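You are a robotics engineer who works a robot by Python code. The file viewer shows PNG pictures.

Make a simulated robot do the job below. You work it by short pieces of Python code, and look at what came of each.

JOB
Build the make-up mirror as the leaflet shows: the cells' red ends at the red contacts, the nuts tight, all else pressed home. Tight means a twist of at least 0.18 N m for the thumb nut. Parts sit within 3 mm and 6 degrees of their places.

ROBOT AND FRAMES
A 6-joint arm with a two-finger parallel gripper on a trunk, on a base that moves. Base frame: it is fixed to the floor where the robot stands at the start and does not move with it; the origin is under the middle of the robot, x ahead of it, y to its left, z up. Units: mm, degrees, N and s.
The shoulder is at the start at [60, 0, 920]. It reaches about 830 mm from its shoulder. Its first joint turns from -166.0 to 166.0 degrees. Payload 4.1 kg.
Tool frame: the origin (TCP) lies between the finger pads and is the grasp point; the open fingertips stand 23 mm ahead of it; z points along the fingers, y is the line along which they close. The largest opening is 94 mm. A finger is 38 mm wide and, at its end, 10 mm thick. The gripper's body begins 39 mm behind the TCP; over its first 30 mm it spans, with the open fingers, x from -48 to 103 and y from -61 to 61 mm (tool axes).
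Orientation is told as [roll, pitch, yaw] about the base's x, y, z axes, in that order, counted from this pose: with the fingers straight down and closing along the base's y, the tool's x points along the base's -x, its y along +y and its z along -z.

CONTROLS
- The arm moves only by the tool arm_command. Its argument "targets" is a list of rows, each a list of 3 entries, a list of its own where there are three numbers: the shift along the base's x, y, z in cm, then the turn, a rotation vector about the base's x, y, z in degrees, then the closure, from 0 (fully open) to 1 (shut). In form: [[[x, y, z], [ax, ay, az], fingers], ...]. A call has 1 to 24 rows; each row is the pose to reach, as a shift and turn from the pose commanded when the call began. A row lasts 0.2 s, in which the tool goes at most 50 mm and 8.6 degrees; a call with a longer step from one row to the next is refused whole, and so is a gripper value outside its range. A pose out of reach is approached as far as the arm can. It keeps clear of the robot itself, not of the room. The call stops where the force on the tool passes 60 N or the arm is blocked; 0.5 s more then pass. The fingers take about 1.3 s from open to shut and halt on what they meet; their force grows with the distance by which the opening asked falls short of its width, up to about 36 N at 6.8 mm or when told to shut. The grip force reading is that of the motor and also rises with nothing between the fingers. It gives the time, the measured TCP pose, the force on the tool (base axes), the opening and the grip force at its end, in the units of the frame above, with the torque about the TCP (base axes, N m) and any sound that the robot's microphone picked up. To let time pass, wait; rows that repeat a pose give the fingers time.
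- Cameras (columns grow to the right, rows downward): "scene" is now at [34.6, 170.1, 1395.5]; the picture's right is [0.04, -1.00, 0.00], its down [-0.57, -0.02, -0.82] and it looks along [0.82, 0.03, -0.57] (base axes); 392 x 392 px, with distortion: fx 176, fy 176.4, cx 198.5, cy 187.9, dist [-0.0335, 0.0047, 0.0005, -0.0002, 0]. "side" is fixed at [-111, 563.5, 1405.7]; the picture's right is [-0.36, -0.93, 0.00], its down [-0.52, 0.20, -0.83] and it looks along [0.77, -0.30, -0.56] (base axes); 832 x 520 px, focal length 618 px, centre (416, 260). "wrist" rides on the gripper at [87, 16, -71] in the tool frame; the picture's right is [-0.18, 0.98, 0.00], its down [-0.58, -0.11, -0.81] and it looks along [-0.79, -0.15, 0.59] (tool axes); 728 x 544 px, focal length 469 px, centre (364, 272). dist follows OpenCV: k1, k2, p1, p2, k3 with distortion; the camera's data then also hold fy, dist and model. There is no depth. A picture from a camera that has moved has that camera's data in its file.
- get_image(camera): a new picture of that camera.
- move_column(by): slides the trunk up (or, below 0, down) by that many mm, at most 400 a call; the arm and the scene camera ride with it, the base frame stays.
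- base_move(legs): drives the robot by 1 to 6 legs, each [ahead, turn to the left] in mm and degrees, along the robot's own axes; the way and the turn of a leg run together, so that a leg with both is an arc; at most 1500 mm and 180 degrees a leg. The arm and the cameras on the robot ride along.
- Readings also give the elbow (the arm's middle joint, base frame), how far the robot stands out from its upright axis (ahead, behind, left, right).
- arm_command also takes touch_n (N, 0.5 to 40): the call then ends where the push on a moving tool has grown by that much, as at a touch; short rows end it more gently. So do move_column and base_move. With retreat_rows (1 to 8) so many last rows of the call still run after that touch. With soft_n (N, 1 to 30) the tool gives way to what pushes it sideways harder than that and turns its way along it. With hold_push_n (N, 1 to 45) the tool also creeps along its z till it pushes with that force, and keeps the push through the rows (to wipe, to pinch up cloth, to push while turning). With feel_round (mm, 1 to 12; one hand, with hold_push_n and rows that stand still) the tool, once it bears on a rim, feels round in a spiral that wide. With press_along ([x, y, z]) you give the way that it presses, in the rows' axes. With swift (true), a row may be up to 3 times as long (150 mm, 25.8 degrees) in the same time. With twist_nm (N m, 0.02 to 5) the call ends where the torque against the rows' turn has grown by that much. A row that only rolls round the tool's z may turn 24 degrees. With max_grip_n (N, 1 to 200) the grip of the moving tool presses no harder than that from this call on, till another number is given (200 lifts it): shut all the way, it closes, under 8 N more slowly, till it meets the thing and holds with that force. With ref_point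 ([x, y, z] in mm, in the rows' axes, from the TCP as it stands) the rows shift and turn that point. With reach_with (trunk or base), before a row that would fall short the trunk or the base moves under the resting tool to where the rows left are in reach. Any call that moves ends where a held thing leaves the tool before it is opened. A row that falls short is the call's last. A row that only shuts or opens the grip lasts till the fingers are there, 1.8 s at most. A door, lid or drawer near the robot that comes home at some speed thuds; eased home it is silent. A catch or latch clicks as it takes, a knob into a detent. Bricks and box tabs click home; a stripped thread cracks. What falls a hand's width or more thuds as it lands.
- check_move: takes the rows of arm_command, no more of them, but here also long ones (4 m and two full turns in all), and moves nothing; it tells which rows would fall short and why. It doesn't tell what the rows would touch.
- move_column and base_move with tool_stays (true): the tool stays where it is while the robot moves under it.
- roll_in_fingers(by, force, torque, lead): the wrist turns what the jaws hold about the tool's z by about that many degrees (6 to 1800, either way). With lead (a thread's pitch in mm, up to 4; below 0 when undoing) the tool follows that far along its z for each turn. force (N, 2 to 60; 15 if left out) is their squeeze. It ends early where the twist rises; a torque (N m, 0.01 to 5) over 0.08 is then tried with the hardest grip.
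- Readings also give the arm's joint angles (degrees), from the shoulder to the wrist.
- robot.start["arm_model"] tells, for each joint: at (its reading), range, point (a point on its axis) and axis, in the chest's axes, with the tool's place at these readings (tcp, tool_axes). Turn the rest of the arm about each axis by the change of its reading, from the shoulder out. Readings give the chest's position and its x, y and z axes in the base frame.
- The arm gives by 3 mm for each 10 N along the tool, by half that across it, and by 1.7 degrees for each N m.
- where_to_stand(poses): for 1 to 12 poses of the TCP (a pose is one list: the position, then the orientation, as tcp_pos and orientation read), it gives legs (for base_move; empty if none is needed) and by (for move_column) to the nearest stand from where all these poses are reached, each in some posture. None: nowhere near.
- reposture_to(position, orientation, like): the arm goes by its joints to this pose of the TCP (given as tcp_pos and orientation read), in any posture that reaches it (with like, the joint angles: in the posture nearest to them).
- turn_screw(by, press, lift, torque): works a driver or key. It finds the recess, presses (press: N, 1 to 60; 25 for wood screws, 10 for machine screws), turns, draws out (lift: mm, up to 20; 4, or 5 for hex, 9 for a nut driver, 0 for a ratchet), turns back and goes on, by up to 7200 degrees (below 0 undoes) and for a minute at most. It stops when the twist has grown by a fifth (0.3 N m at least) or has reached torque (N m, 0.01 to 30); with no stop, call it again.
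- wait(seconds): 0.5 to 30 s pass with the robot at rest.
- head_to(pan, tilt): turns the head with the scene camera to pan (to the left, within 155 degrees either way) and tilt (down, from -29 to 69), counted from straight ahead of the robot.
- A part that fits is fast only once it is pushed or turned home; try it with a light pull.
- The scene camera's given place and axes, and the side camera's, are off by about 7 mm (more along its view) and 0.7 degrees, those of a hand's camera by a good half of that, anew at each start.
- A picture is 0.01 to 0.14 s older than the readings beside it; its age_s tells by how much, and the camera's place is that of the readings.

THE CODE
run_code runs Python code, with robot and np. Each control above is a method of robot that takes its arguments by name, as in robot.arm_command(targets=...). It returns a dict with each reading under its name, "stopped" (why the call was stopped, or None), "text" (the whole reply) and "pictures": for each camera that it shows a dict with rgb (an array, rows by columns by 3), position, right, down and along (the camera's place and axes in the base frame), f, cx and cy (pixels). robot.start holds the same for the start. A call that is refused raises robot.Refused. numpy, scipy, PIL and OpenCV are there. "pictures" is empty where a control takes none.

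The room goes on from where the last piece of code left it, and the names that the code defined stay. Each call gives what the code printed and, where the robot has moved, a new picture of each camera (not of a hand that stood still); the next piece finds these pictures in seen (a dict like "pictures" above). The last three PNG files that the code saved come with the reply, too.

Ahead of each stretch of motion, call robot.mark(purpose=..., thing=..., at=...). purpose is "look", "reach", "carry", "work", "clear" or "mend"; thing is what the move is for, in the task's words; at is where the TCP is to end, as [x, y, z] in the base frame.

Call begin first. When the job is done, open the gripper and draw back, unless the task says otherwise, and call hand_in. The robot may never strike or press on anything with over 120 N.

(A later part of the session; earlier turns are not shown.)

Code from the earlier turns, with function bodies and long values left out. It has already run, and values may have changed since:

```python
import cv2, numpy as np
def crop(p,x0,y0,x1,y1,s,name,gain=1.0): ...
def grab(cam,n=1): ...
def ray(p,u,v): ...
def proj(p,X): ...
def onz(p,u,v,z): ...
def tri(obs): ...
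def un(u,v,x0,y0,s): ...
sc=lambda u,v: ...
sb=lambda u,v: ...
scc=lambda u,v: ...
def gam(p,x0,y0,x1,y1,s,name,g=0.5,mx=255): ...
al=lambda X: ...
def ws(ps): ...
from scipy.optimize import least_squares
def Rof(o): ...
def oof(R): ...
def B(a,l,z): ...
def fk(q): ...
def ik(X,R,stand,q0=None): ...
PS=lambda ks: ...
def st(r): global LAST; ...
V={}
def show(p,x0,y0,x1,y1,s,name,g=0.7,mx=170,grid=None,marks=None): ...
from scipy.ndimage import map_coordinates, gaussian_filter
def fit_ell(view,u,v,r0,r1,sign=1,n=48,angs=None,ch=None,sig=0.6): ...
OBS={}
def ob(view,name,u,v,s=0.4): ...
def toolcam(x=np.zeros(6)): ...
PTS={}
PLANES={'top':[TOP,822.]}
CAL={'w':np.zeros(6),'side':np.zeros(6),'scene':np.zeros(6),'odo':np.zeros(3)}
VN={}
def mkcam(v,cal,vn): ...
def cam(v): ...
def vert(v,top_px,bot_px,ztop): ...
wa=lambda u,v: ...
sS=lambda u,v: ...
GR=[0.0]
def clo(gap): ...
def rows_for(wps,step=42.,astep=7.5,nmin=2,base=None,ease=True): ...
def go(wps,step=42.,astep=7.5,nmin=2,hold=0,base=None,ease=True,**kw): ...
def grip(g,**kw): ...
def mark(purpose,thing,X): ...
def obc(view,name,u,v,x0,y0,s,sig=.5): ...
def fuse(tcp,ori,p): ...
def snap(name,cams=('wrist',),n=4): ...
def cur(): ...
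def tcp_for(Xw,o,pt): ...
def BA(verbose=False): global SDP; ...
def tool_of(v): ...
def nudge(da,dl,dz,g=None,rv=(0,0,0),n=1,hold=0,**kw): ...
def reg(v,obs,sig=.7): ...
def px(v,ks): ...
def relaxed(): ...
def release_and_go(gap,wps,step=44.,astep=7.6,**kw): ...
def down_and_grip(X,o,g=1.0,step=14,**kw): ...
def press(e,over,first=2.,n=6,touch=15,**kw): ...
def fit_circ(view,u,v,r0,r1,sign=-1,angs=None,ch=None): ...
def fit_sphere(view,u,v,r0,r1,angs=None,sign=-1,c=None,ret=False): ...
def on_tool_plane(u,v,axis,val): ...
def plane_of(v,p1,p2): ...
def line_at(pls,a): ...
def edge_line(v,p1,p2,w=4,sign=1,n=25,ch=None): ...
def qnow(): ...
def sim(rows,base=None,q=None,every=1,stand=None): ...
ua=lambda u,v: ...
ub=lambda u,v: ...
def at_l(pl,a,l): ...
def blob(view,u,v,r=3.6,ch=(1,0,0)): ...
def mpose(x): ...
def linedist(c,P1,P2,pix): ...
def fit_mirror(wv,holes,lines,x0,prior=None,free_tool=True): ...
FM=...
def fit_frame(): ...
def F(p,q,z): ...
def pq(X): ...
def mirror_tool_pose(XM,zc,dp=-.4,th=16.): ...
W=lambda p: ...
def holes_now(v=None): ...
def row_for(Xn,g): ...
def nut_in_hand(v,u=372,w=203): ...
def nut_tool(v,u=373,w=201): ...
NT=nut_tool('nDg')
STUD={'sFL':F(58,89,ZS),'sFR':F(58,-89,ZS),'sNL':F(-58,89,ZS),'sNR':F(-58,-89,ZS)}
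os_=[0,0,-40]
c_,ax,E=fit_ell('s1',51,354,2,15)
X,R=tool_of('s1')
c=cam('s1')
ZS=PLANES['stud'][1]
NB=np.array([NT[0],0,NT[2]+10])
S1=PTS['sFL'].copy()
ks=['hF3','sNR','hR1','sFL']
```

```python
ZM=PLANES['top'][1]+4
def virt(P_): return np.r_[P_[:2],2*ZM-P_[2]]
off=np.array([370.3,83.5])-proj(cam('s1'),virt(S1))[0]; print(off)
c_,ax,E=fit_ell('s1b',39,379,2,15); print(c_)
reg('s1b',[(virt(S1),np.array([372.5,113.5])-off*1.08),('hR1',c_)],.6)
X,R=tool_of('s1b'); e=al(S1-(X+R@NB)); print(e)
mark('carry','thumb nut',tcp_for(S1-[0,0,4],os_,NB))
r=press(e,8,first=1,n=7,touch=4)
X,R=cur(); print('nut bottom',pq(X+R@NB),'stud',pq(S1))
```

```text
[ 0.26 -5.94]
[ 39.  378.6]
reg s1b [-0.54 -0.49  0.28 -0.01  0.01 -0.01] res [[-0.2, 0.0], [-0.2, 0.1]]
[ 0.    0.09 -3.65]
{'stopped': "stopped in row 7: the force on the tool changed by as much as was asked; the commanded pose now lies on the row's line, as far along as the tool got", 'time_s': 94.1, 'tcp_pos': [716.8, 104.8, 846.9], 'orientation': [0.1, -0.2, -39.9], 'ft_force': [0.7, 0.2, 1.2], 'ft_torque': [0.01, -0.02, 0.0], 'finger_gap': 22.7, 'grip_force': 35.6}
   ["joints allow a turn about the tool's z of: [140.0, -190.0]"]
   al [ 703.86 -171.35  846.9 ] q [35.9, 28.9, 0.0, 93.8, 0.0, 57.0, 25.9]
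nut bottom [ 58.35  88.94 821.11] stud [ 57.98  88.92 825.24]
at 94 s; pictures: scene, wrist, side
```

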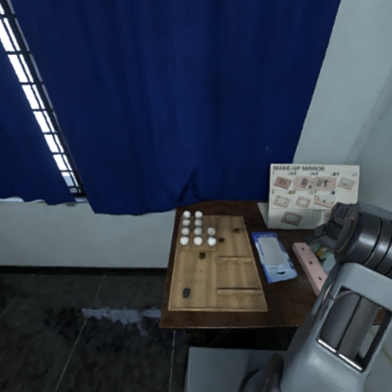

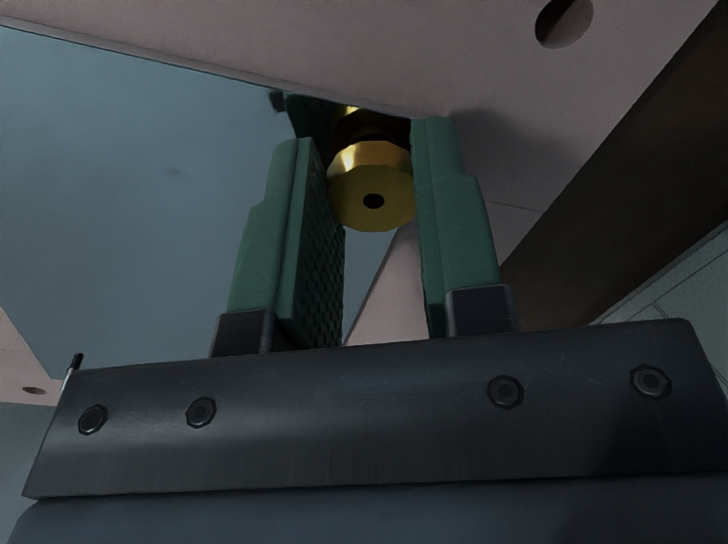

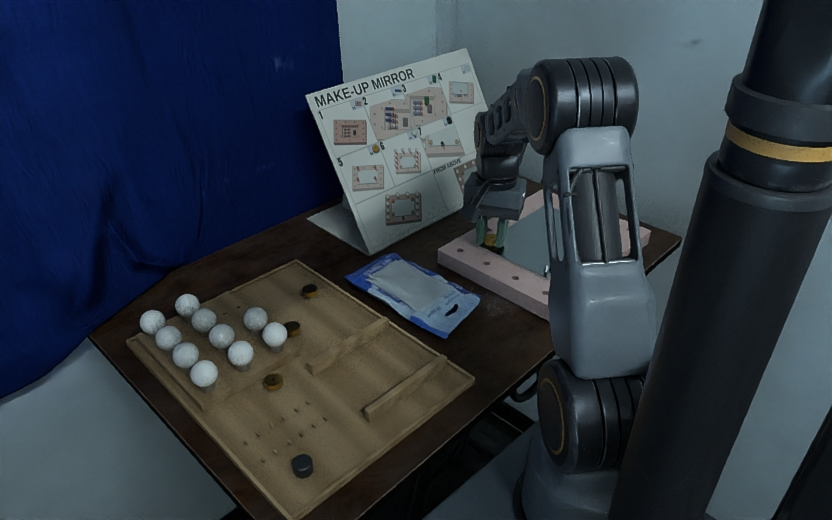

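```python
snap('s1c',n=4); show('s1c',310,85,440,245,6,'a.png',mx=70,g=.6,grid=10)
mark('work','thumb nut',tcp_for(np.r_[S1[:2],ZM],os_,NB))
def stroke(deg,ref,push=3,twist=None,per=20.):
    X,R=cur(); n=int(np.ceil(abs(deg)/per)); z=R[:,2]
    rows=[[[0,0,0],(z*deg*(i+1)/n).tolist(),GR[0]] for i in range(n)]
    kw=dict(ref_point=(R@np.array(ref)).tolist())
    if push: kw['hold_push_n']=push
    if twist: kw['twist_nm']=twist
    r=robot.arm_command(targets=rows,**kw); st(r); return r
try: r=stroke(120,NB,3,.15)
except robot.Refused as e: print('refused',e)
X,R=cur(); print('nut bottom',pq(X+R@NB))
snap('s1d',n=4); show('s1d',310,85,440,245,6,'b.png',mx=70,g=.6,grid=10)
```

```text
{'stopped': None, 'time_s': 95.7, 'tcp_pos': [715.8, 105.1, 847.3], 'orientation': [0.1, 0.2, -160.1], 'ft_force': [0.3, 0.8, 2.7], 'ft_torque': [0.03, -0.02, 0.05], 'finger_gap': 22.7, 'grip_force': 35.6}
   ["joints allow a turn about the tool's z of: [20.0, -310.0]"]
   al [ 703.05 -170.7   847.3 ] q [36.0, 28.8, 0.0, 94.1, 0.1, 56.9, 146.0]
nut bottom [ 58.35  89.48 821.46]
at 96 s; pictures: scene, wrist, side, a.png, b.png
```

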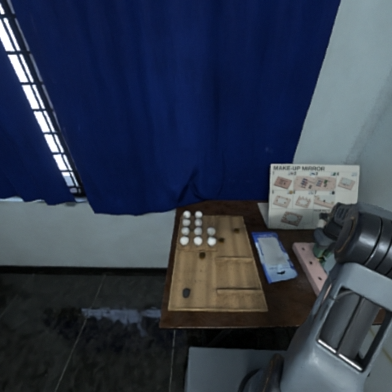

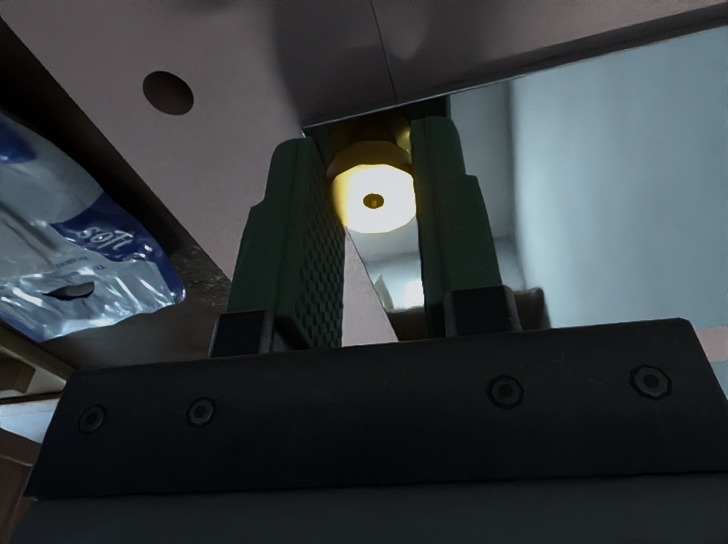

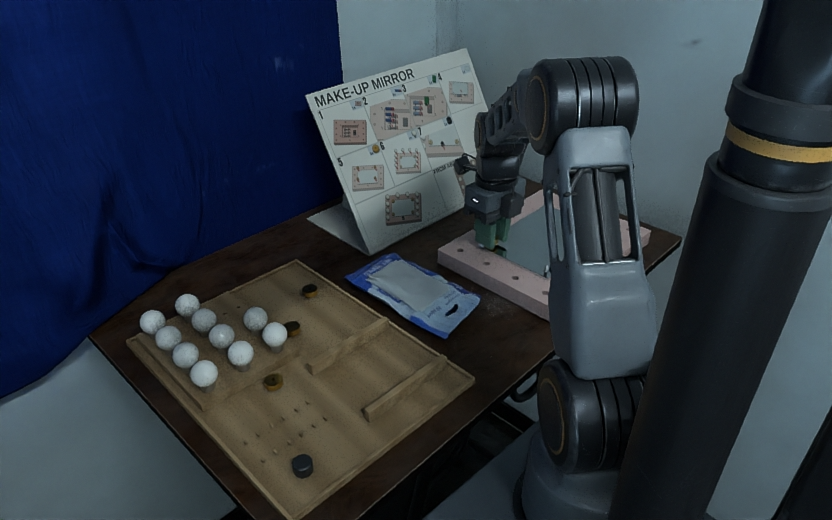

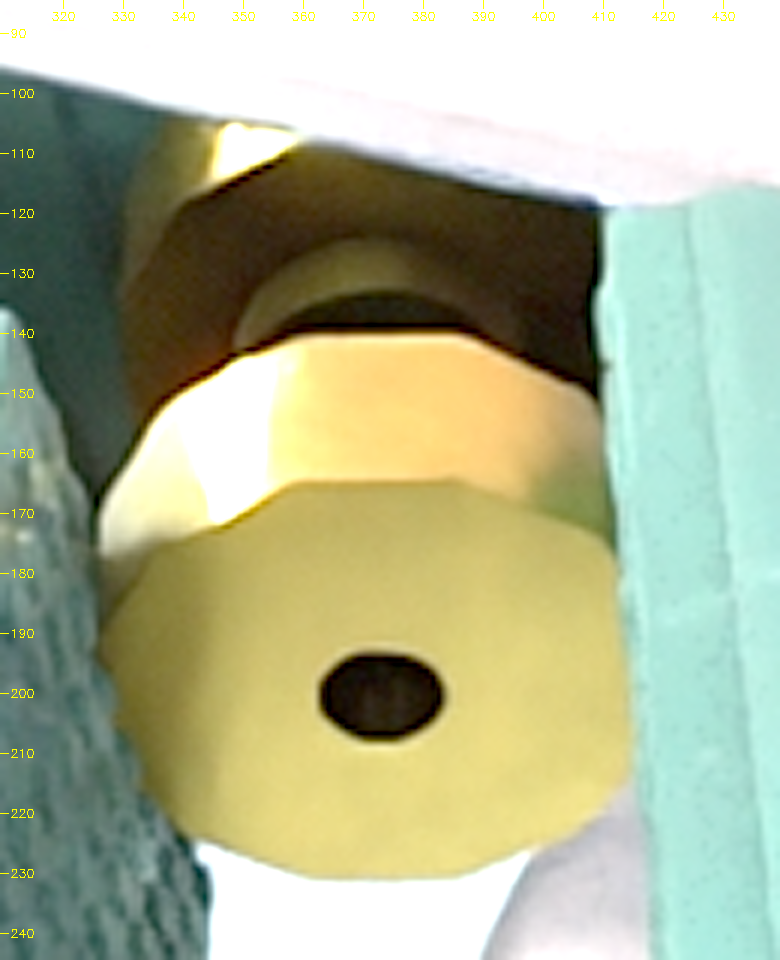

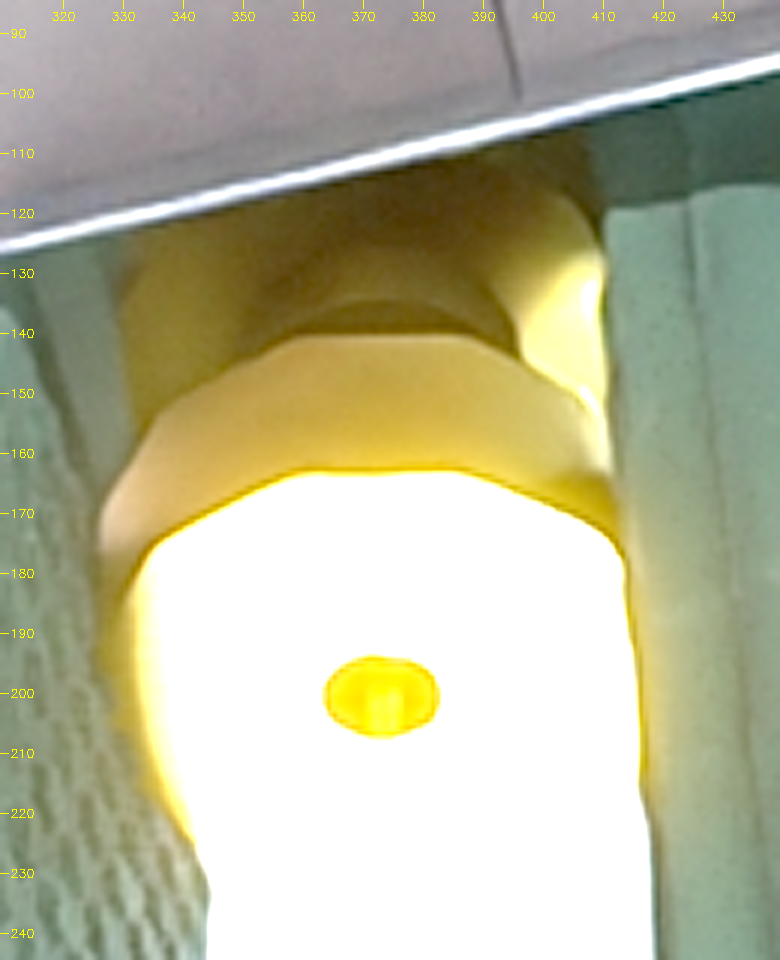

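```python
def turn_back(deg,gap=32,shift=np.zeros(3),per=23.):
    X,R=cur(); n=int(np.ceil(abs(deg)/per)); z=R[:,2]; s=(np.array(shift)/10).tolist()
    rows=[[[0,0,0],[0,0,0],clo(gap)]]
    if np.linalg.norm(shift)>.05: rows.append([s,(-z*8).tolist(),clo(gap)])
    rows+=[[s,(-z*(8+(deg-8)*(i+1)/n)).tolist(),clo(gap)] for i in range(n)]
    r=robot.arm_command(targets=rows); GR[0]=clo(gap); st(r); return r
X,R=cur(); sh=R@np.array([NT[0],0,0]); sh[2]=.5
r=turn_back(160,32,sh)
snap('s1e',n=4); c_,ax,E=fit_ell('s1e',373,201,4,16); print(c_,on_tool_plane(*c_,2,15.8))
r=robot.roll_in_fingers(by=1080,force=15,torque=0.25,lead=1.25); st(r); print(r['text'])
snap('s1f',('wrist','side'),4); show('s1f',290,85,460,255,5,'a.png',mx=120,g=.6,grid=10)
```

```text
{'stopped': None, 'time_s': 98.8, 'tcp_pos': [716.5, 104.9, 846.0], 'orientation': [0.1, -0.1, 0.2], 'ft_force': [0.0, 0.8, -0.1], 'ft_torque': [0.0, 0.01, -0.03], 'finger_gap': 31.7, 'grip_force': 0.0}
   ["joints allow a turn about the tool's z of: [180.0, -150.0]"]
   al [ 703.62 -171.14  846.  ] q [35.9, 29.0, 0.0, 93.8, 0.2, 57.0, -14.3]
[373.29 202.56] [ 0.25 -0.08 15.8 ]
{'stopped': None, 'time_s': 158.4, 'tcp_pos': [716.9, 105.7, 844.5], 'orientation': [-0.6, 0.2, -160.9], 'ft_force': [-0.1, -0.4, 0.0], 'ft_torque': [-0.03, 0.0, 0.04], 'finger_gap': 38.6, 'grip_force': 0.1}
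   ['mean force: [-0.02, 0.26, -0.09]', 'fingers rolled: 1060.0', 'strokes: 7']
   al [ 704.29 -170.55  844.5 ] q [36.1, 29.3, 0.0, 93.9, 0.7, 56.9, 146.3]
time_s: 158.4
tcp_pos: [716.9, 105.7, 844.5]
orientation: [-0.6, 0.2, -160.9]
ft_force: [-0.1, -0.4, 0.0]
mean force: [-0.02, 0.26, -0.09]
ft_torque: [-0.03, 0.0, 0.04]
finger_gap: 38.6
grip_force: 0.1
joint angles: [36.1, 29.3, 0.0, 93.9, 0.7, 56.9, 146.3]
elbow: [424.1, 177.6, 1174.2]
trunk travel left (down, up): [-350.0, 240.0]
robot x, y, heading: [191.1, 200.9, 21.9]
stands out: [568.0, 257.0, 280.0, 341.0]
chest position: [189.4, 200.5, 919.8]
chest axes: [[0.9279, 0.3729, 0.0], [-0.3729, 0.9279, 0.0], [0.0, 0.0, 1.0]]
head pan, tilt: [2.3, 35.0]
fingers rolled: 1060.0
strokes: 7
at 158 s; pictures: scene, wrist, side, a.png
```

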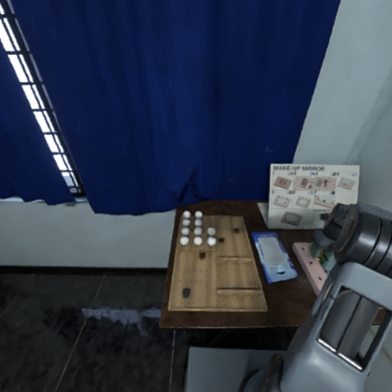

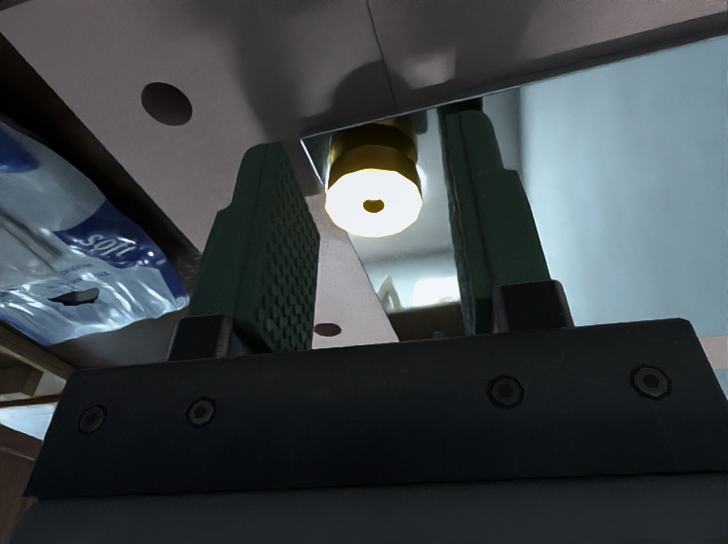

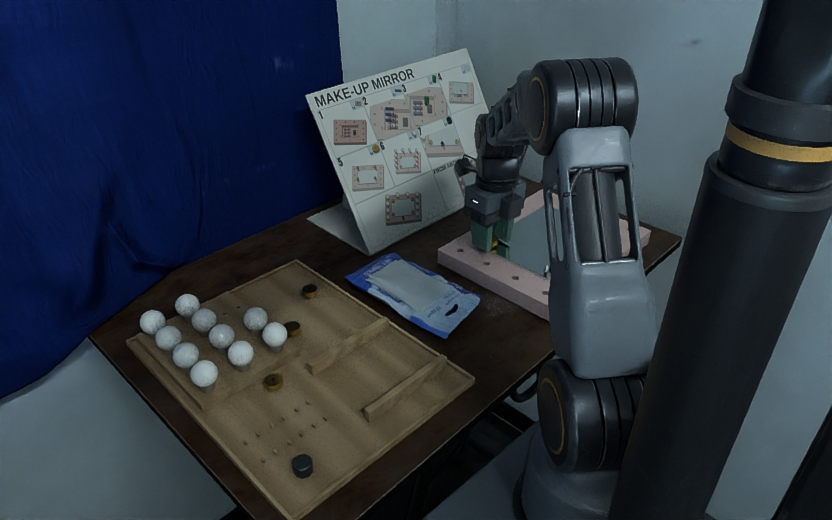

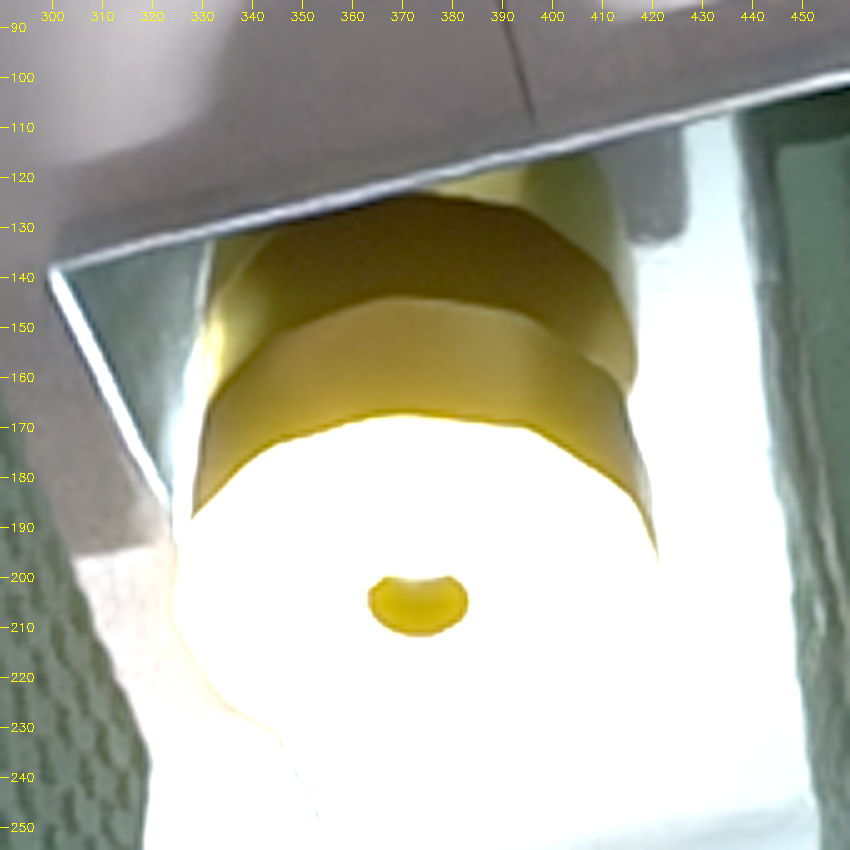

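```python
GR[0]=clo(38.6)
def nut_gap(v,real,virtual):
    c=cam(v); f=lambda x:np.r_[proj(c,x)[0]-real,proj(c,virt(x))[0]-virtual]
    s=least_squares(f,S1-[0,0,6]); return s.x[2]-ZM,s.fun.round(1)
print(nut_gap('s1f',(370.5,143.8),(371.5,122.8)),nut_gap('s1c',(358,140.2),(360,108)))
r=robot.roll_in_fingers(by=540,force=15,torque=0.25,lead=0.8); st(r); print(r['text'])
snap('s1g',('wrist','side'),4); show('s1g',290,85,460,255,5,'a.png',mx=120,g=.6,grid=10)
```

```text
(np.float64(4.349984838030537), array([ 0.4,  0. , -0.4, -0. ])) (np.float64(6.796733334326518), array([ 0.8,  0. , -0.9, -0. ]))
{'stopped': 'the twist at the wrist rose to the torque asked for', 'time_s': 203.5, 'tcp_pos': [716.3, 105.6, 841.0], 'orientation': [0.0, 0.9, -132.5], 'ft_force': [0.3, 1.1, -0.8], 'ft_torque': [0.01, 0.0, 0.0], 'finger_gap': 38.5, 'grip_force': 0.1}
   ['mean force: [-0.03, 0.0, 0.07]', 'fingers rolled: 312.0', 'strokes: 5']
   al [ 703.7  -170.42  841.  ] q [36.2, 29.1, 0.0, 94.5, 0.9, 55.9, 117.8]
time_s: 203.5
tcp_pos: [716.3, 105.6, 841.0]
orientation: [0.0, 0.9, -132.5]
ft_force: [0.3, 1.1, -0.8]
mean force: [-0.03, 0.0, 0.07]
ft_torque: [0.01, 0.0, 0.0]
finger_gap: 38.5
grip_force: 0.1
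joint angles: [36.2, 29.1, 0.0, 94.5, 0.9, 55.9, 117.8]
elbow: [424.1, 177.7, 1174.8]
trunk travel left (down, up): [-350.0, 240.0]
robot x, y, heading: [191.1, 200.9, 21.9]
stands out: [566.0, 257.0, 280.0, 340.0]
chest position: [189.4, 200.5, 919.8]
chest axes: [[0.9279, 0.3729, 0.0], [-0.3729, 0.9279, 0.0], [0.0, 0.0, 1.0]]
head pan, tilt: [2.3, 35.0]
fingers rolled: 312.0
strokes: 5
stopped: the twist at the wrist rose to the torque asked for
at 204 s; pictures: scene, wrist, side, a.png
```

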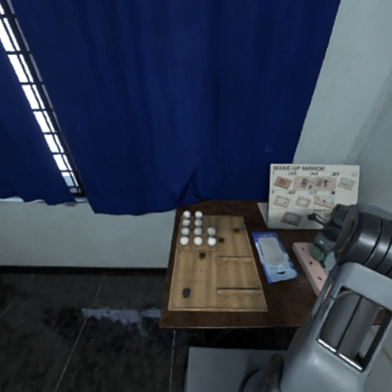

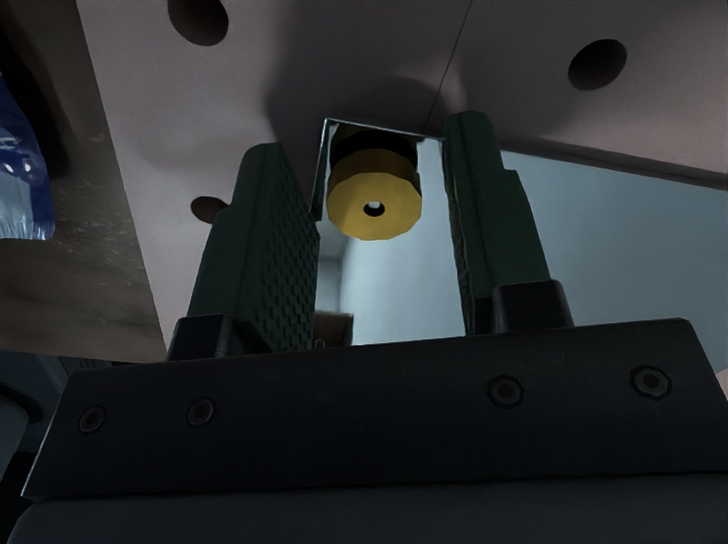

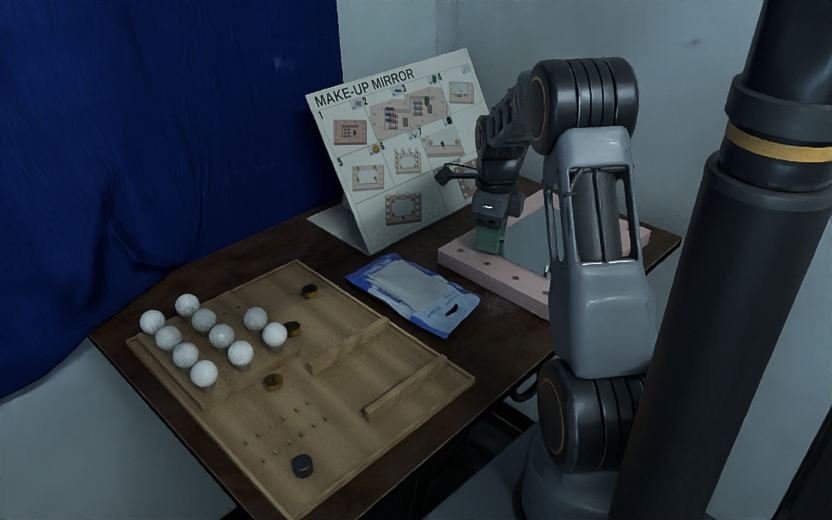

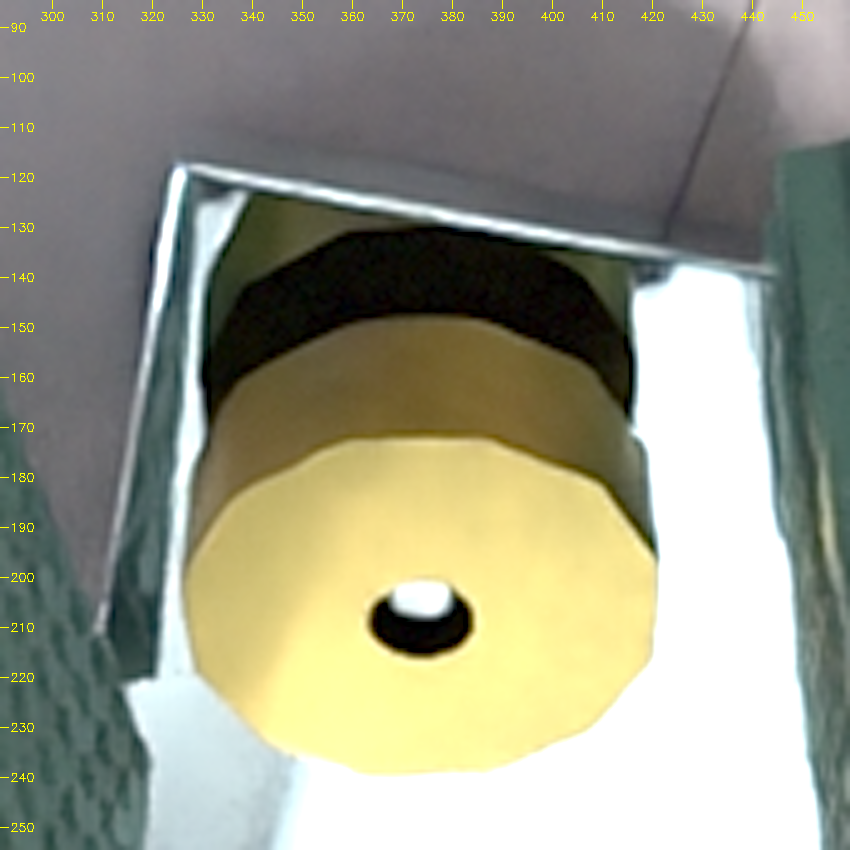

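```python
print(nut_gap('s1g',(380,147.4),(380,130)))
for k,(u,v,r0,r1) in {'hF2':(597,64,17,38),'hL3':(210,210,8,24)}.items():
    print(k,px('s1g',[k]))
X,R=cur(); on=[0,0,-15]; NC=PTS['nutC'].copy()
mark('reach','thumb nut',NC+[0,0,15])
r=go([(X+[0,0,38],None,None),(B(760,-50,895),[0,0,-85],clo(38)),(B(825,105,880),[0,0,-27],None),(np.r_[NC[:2],846],on,None)],astep=7.8)
snap('nC')
c_,ax,E=fit_ell('nC',*px('nC',['nutC'])[0],3,15); print(c_,ax,px('nC',['nutC']))
show('nC',260,40,500,220,3,'a.png',mx=130,grid=20,marks=[c_])
```

```text
(np.float64(3.5696796887244773), array([ 0.2, -0. , -0.2,  0. ]))
hF2 [[594.77  67.33]]
hL3 [[211.33 211.16]]
{'stopped': None, 'time_s': 208.2, 'tcp_pos': [726.8, 429.2, 846.8], 'orientation': [0.1, -0.3, -15.0], 'ft_force': [-1.5, -1.1, -0.6], 'ft_torque': [0.02, 0.02, 0.02], 'finger_gap': 38.5, 'grip_force': 0.0}
   ["joints allow a turn about the tool's z of: [130.0, -210.0]"]
   al [834.66 125.68 846.8 ] q [-1.3, 35.5, 0.0, 83.1, -0.2, 61.1, 38.1]
[371.45 129.75] (15.341440200805664, 18.433399200439453) [[371.37 130.55]]
at 208 s; pictures: scene, wrist, side, a.png
```

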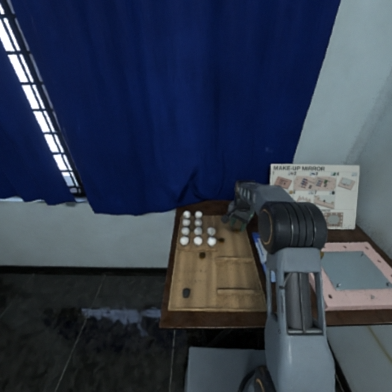

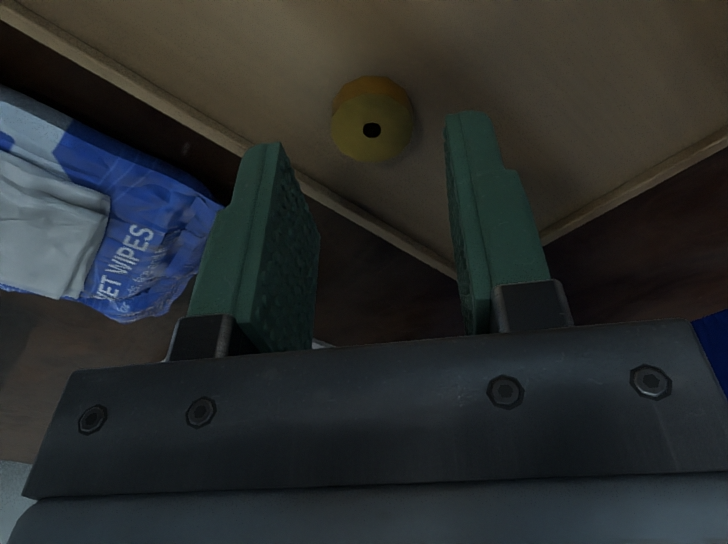

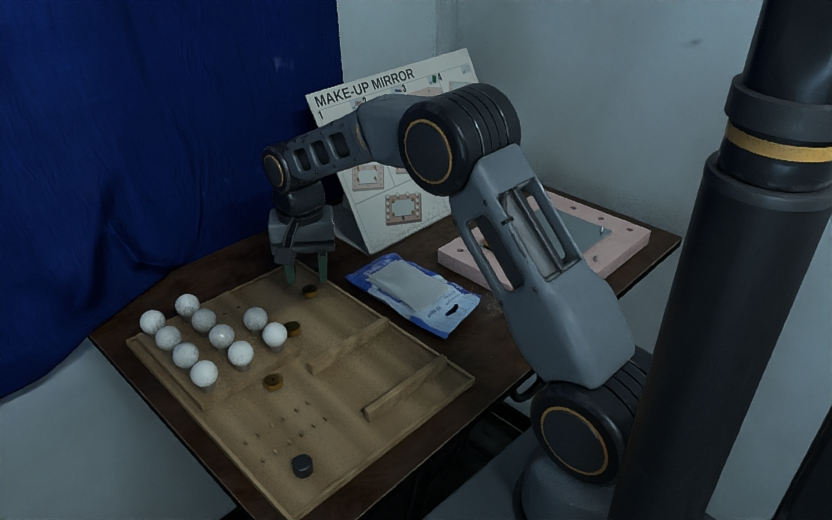

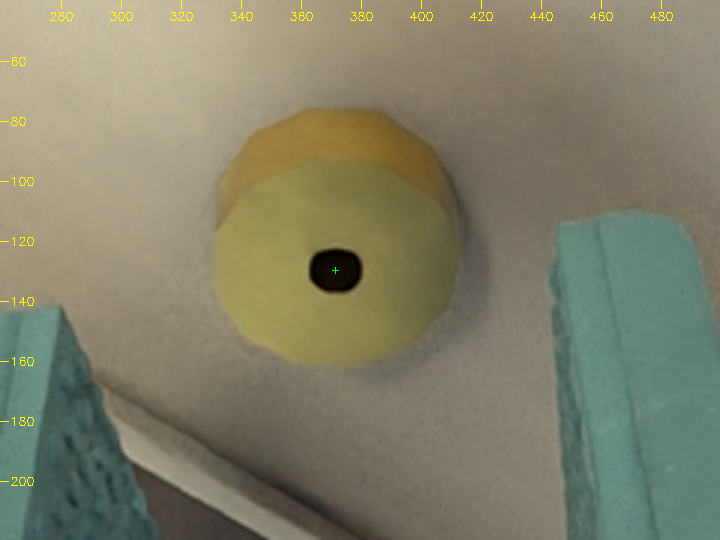

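```python
reg('nC',[('nutC',c_)],.4)
r=down_and_grip(NC+[0,0,14.8],on,step=14)
snap('nCg'); NT=nut_tool('nCg'); NB=np.array([NT[0],0,NT[2]+10]); print(LAST['finger_gap'])
assert 21<LAST['finger_gap']<25
X,R=cur(); os_=[0,0,50]; S2=F(-58,-89,ZS); print(pq(PTS['sNR']))
mark('carry','thumb nut',tcp_for(S2-[0,0,4],os_,NB))
r=go([(X+[0,0,42],None,None),(B(740,-70,895),[0,0,12],None),(B(615,-315,895),[0,0,45],None),(tcp_for(S2+[0,0,32],os_,NB),os_,None),(tcp_for(S2+[0,0,9],os_,NB),os_,None)],step=44)
snap('s2',n=5)
ks=['hF3','hF2','hR1','hR2','hR3','hR4','sFR','sNL']; print(dict(zip(ks,px('s2',ks).round(1).tolist())),proj(cam('s2'),virt(S2)))
show('s2',100,20,600,370,2.6,'a.png',mx=130,grid=20,marks=np.vstack([px('s2',ks),proj(cam('s2'),[virt(S2),np.r_[S2[:2],ZM]])]))
```

```text
reg nC [ 0.15 -0.1   0.13 -0.   -0.    0.  ] res [[-0.0, 0.0]]
{'stopped': None, 'time_s': 209.9, 'tcp_pos': [729.0, 427.3, 813.5], 'orientation': [0.2, 0.4, -14.9], 'ft_force': [-0.1, 0.3, 0.5], 'ft_torque': [-0.01, 0.0, -0.01], 'finger_gap': 23.3, 'grip_force': 36.2}
   ['mean force: [0.13, 0.2, 0.16]', "joints allow a turn about the tool's z of: [130.0, -210.0]"]
   al [835.99 123.1  813.5 ] q [-1.0, 38.5, 0.0, 84.2, 0.5, 57.6, 37.5]
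hole [373.64 205.84] nut top in tool [ 0.66  0.06 14.19]
23.3
[-58.15 -89.09 825.24]
{'stopped': None, 'time_s': 214.0, 'tcp_pos': [683.0, -103.6, 858.3], 'orientation': [-0.2, -0.4, 49.6], 'ft_force': [-0.4, -0.4, -0.9], 'ft_torque': [0.02, 0.02, 0.02], 'finger_gap': 23.3, 'grip_force': 36.2}
   ["joints allow a turn about the tool's z of: [250.0, -80.0]"]
   al [ 594.46 -351.91  858.3 ] q [58.7, 38.7, 0.0, 75.4, 0.4, 65.6, -86.5]
{'hF3': [374.3, 359.7], 'hF2': [514.1, 375.7], 'hR1': [209.0, -24.1], 'hR2': [213.4, 168.1], 'hR3': [214.7, 270.6], 'hR4': [215.8, 334.5], 'sFR': [307.8, 342.1], 'sNL': [845.3, 255.5]} [[367.76 115.88]]
at 214 s; pictures: scene, wrist, side, a.png
```

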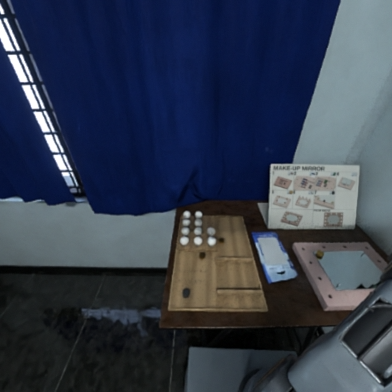

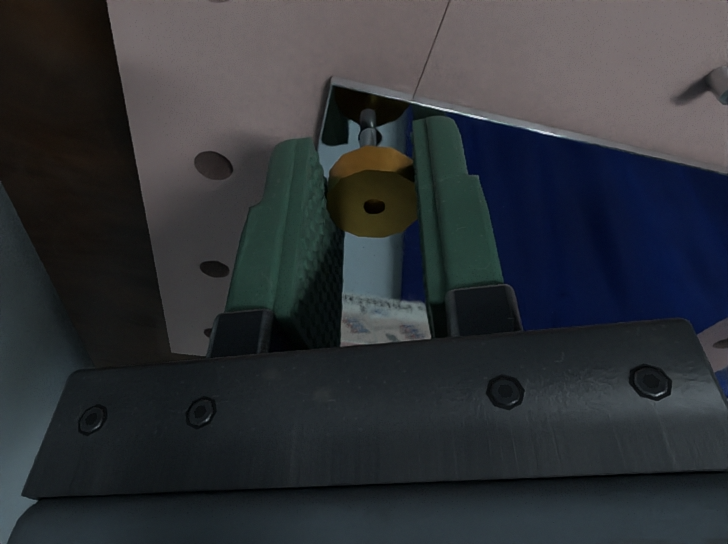

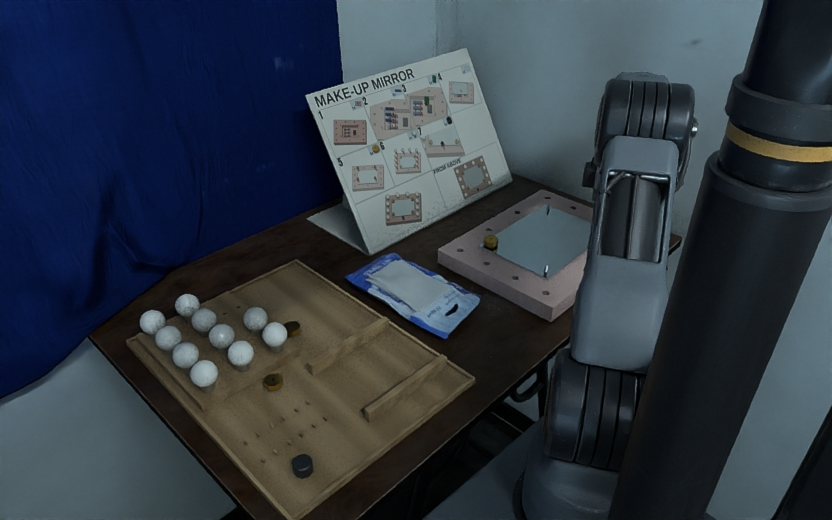

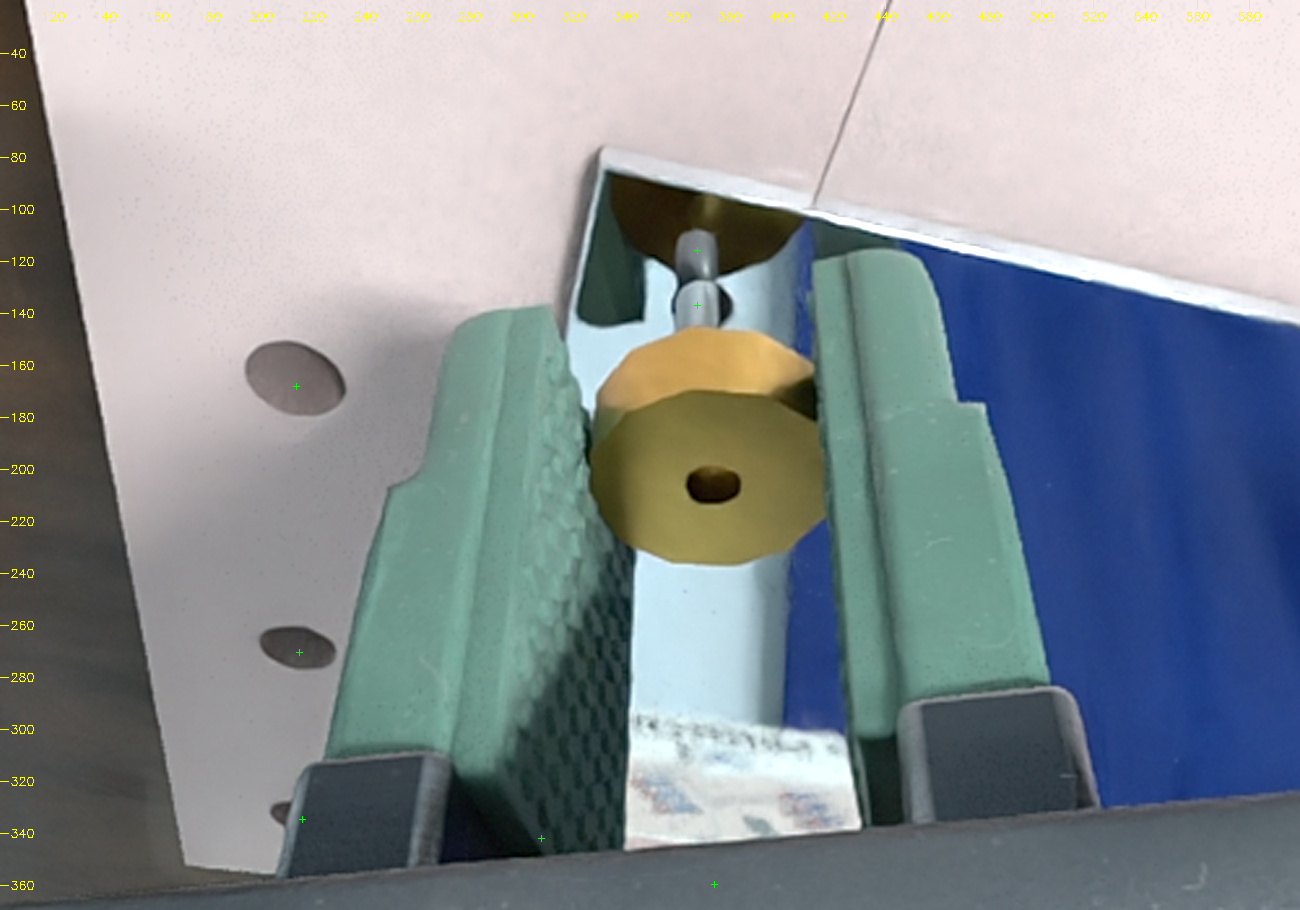

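```python
HOLE={k:F(*FM[k],PLANES['top'][1]) for k in FM if k[0]=='h'}
def hole_px(v,k,guess=None,P_=None):
    c=cam(v); P_=HOLE[k] if P_ is None else P_; uv=proj(c,P_)[0] if guess is None else np.array(guess,float)
    ring=proj(c,P_+6*np.array([[np.cos(a),np.sin(a),0] for a in np.linspace(0,2*np.pi,40,endpoint=False)]))-proj(c,P_)[0]
    g=gaussian_filter(V[v]['f32'].mean(2),.7)
    for it,w in enumerate((.55,.3)):
        E=[]
        for d in ring:
            L_=np.linalg.norm(d); rs=np.arange(max(1,L_*(1-w)-1),L_*(1+w)+1.5,.1); pr=map_coordinates(g,[uv[1]+rs*d[1]/L_,uv[0]+rs*d[0]/L_],order=1,mode='nearest')
            E.append(uv+rs[np.argmax(np.gradient(gaussian_filter(pr,3)))]*d/L_)
        E=np.array(E)
        H=np.array([onz(c,*e,P_[2]) for e in E]); s=least_squares(lambda x:np.hypot(*(H[:,:2]-x[:2]).T)-x[2],[*H[:,:2].mean(0),6],loss='cauchy',f_scale=.15)
        uv=proj(c,np.r_[s.x[:2],P_[2]])[0]
    print(' hole',k,uv,'dia',round(2*s.x[2],2),'inl',int((np.abs(s.fun)<.3).sum()),'off',(s.x[:2]-P_[:2]).round(2)); return uv
reg('s2',[(HOLE[k],hole_px('s2',k)) for k in('hR2','hR3')]+[(virt(S2),np.array([367.5,107.6])-off*1.06)],.6)
X,R=tool_of('s2'); e=al(S2-(X+R@NB)); print(e)
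r=press(e,7,first=2,n=7,touch=4)
X,R=cur(); zb=(X+R@NB)[2]; print('nut bottom',pq(X+R@NB))
```

```text
hole hR2 [213.16 165.63] dia 12.4 inl 40 off [-0.98 -0.51]
 hole hR3 [214.23 268.82] dia 12.28 inl 40 off [-1.17 -0.73]
reg s2 [ 0.2   0.35  0.6  -0.   -0.01  0.01] res [[-0.2, 0.4], [0.1, 0.2], [0.1, -0.2]]
[ 1.29 -1.29 -9.87]
{'stopped': "stopped in row 5: the force on the tool changed by as much as was asked; the commanded pose now lies on the row's line, as far along as the tool got", 'time_s': 215.5, 'tcp_pos': [685.9, -103.0, 853.4], 'orientation': [-0.2, -0.4, 49.5], 'ft_force': [-0.4, 0.7, -0.4], 'ft_torque': [0.01, -0.02, 0.04], 'finger_gap': 22.8, 'grip_force': 36.1}
   ["joints allow a turn about the tool's z of: [250.0, -80.0]"]
   al [ 597.37 -352.44  853.4 ] q [58.6, 39.6, 0.0, 75.0, 0.4, 65.2, -86.4]
nut bottom [-56.63 -89.03 829.06]
at 216 s; pictures: scene, wrist, side
```

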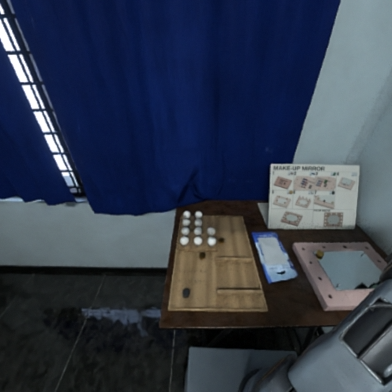

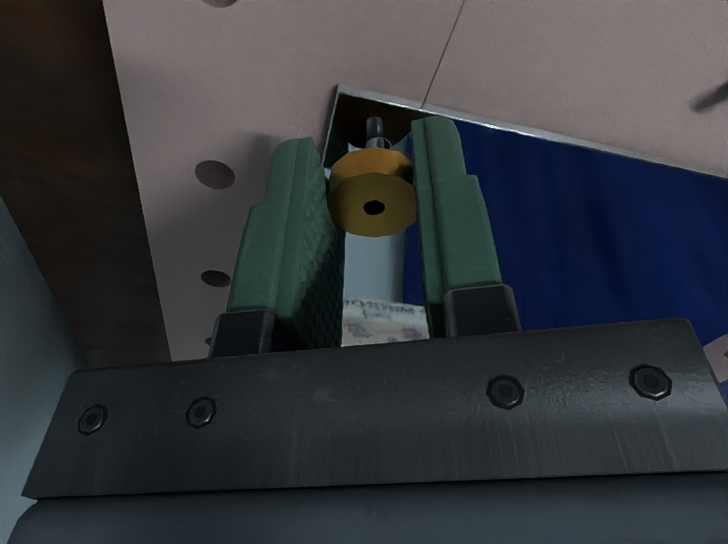

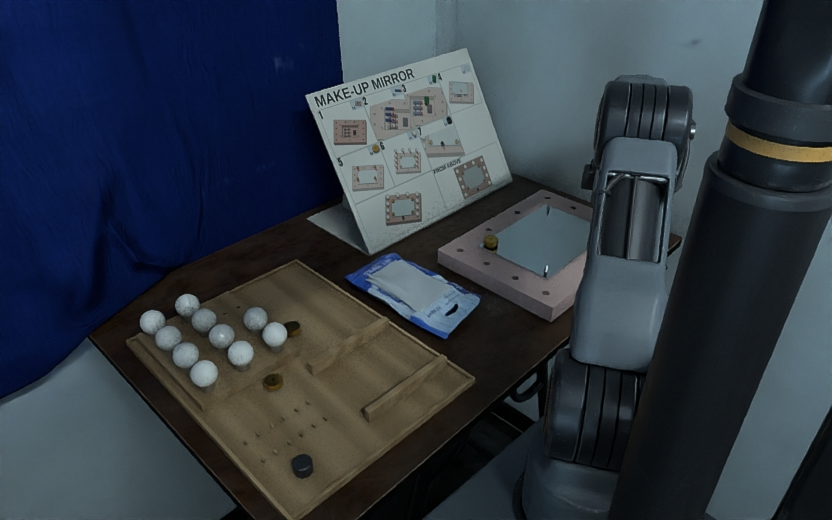

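```python
snap('s2b',n=6)
show('s2b',310,80,440,250,6,'a.png',mx=80,g=.6,grid=10)
show('s2',310,80,440,250,6,'b.png',mx=80,g=.6,grid=10)
u=[hole_px('s2b',k) for k in('hR2','hR3')]
```

```text
hole hR2 [214.67 174.76] dia 12.49 inl 40 off [0.25 0.47]
 hole hR3 [215.71 278.4 ] dia 12.37 inl 37 off [0.35 0.5 ]
at 216 s; pictures: a.png, b.png
```

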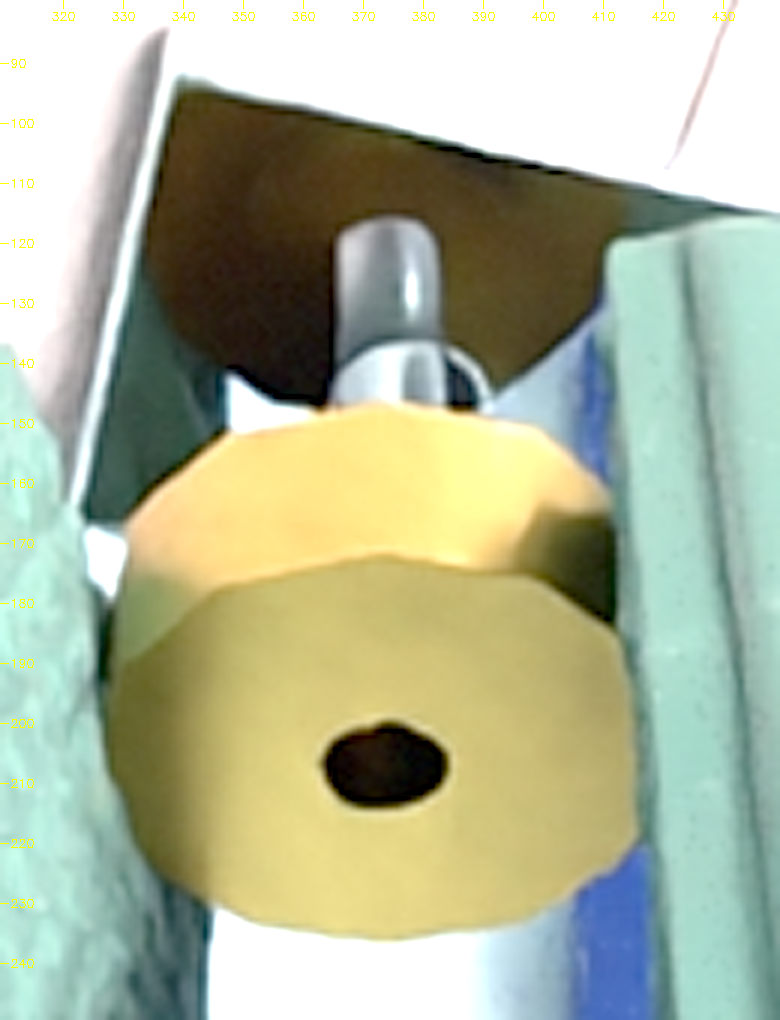

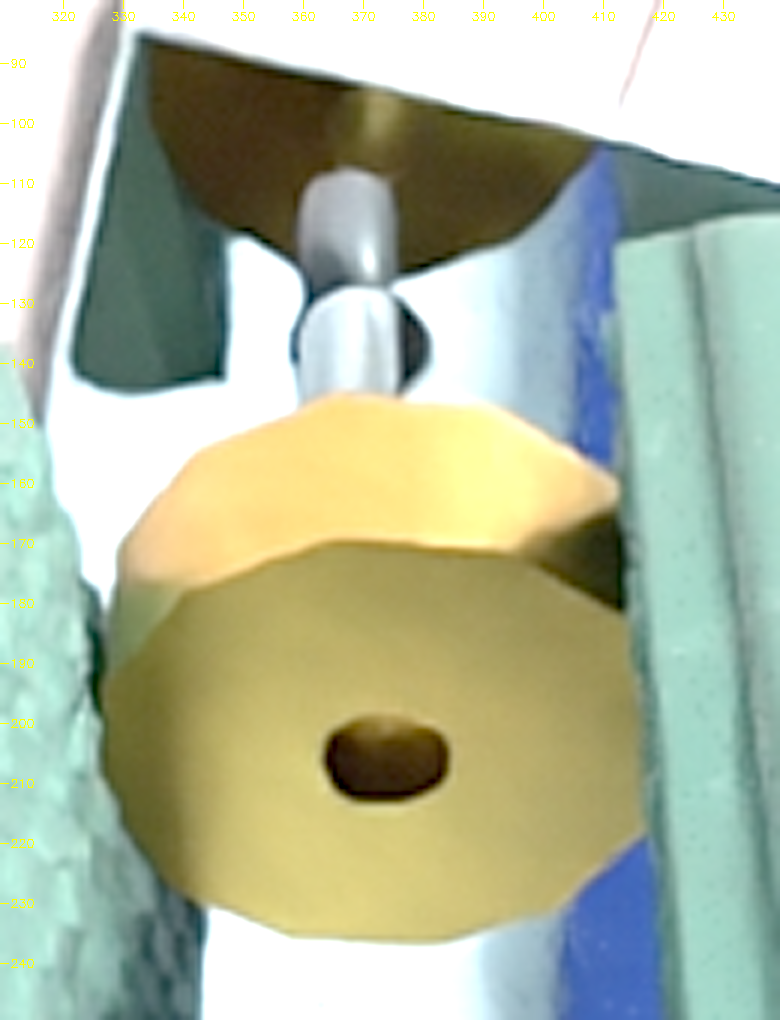

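```python
reg('s2b',[(HOLE[k],uu) for k,uu in zip(('hR2','hR3'),u)]+[(virt(S2),np.array([373.8,115.3])-off*1.08)],.5)
X,R=tool_of('s2b'); print('stud tip in tool',R.T@(S2-X),'nut',on_tool_plane(373.6,206.9,2,NT[2]),'bottom z',(X+R@NB)[2])
for v in('s1b','s1c','s2'):
    X_,R_=tool_of(v); print(v,R_.T@((S1 if v!='s2' else S2)-X_))
def nut_outline(v,x0):
    # fit top-face 12-gon centre, height and tilt from outline corners
    pass
t=toolcam(CAL['w'])
for nm,P_ in {'topnear':(373.5,171.7),'topfar':(373.5,236),'botnear':(373,146.8)}.items(): print(nm,on_tool_plane(*P_,2,NT[2]+(10 if nm[0]=='b' else 0)))
for nm,P_ in {'topnear':(367,169.5),'topfar':(378,236.6),'botnear':(366,145)}.items(): print(nm,on_tool_plane(*P_,2,NT[2]+(10 if nm[0]=='b' else 0)))
```

```text
reg s2b [-0.53 -0.47  0.13 -0.01  0.   -0.01] res [[-0.3, 0.3], [-0.2, -0.1], [0.4, -0.3]]
stud tip in tool [ 1.21  0.51 28.13] nut [ 0.27 -0.01 14.19] bottom z 829.1888740059834
s1b [ 1.    0.04 29.41]
s1c [ 1.04 -0.33 21.63]
s2 [ 0.17 -1.7  34.07]
topnear [12.13  2.03 14.19]
topfar [-11.17  -2.04  14.19]
botnear [11.55  1.9  24.19]
topnear [13.09  0.62 14.19]
topfar [-11.66  -0.84  14.19]
botnear [12.43  0.25 24.19]
at 216 s; pictures: none, as the robot has not moved
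```

```python
NB=np.array([.27,0,NT[2]+10]); d=R@np.array([.94,.51,0])
mark('mend','thumb nut',tcp_for(S2-[0,0,4],os_,NB))
rows=[[((d*.5+[0,0,.8])/10).tolist(),[0,0,0],1.],[((d+[0,0,.8])/10).tolist(),[0,0,0],1.]]+[[((d+[0,0,-z])/10).tolist(),[0,0,0],1.] for z in np.linspace(.5,10.5,7)]
r=robot.arm_command(targets=rows,touch_n=4); st(r)
X,R=cur(); print('nut bottom',pq(X+R@NB))
```

```text
{'stopped': "stopped in row 9: the force on the tool changed by as much as was asked; the commanded pose now lies on the row's line, as far along as the tool got", 'time_s': 217.8, 'tcp_pos': [684.7, -105.6, 845.4], 'orientation': [-0.4, -0.4, 49.5], 'ft_force': [-1.0, -1.4, -0.7], 'ft_torque': [-0.07, -0.04, -0.01], 'finger_gap': 22.8, 'grip_force': 35.9}
   ["joints allow a turn about the tool's z of: [260.0, -80.0]"]
   al [ 595.28 -354.4   845.4 ] q [58.7, 39.9, 0.0, 75.8, 0.4, 63.8, -86.4]
nut bottom [-57.92 -90.07 821.52]
at 218 s; pictures: scene, wrist, side
```

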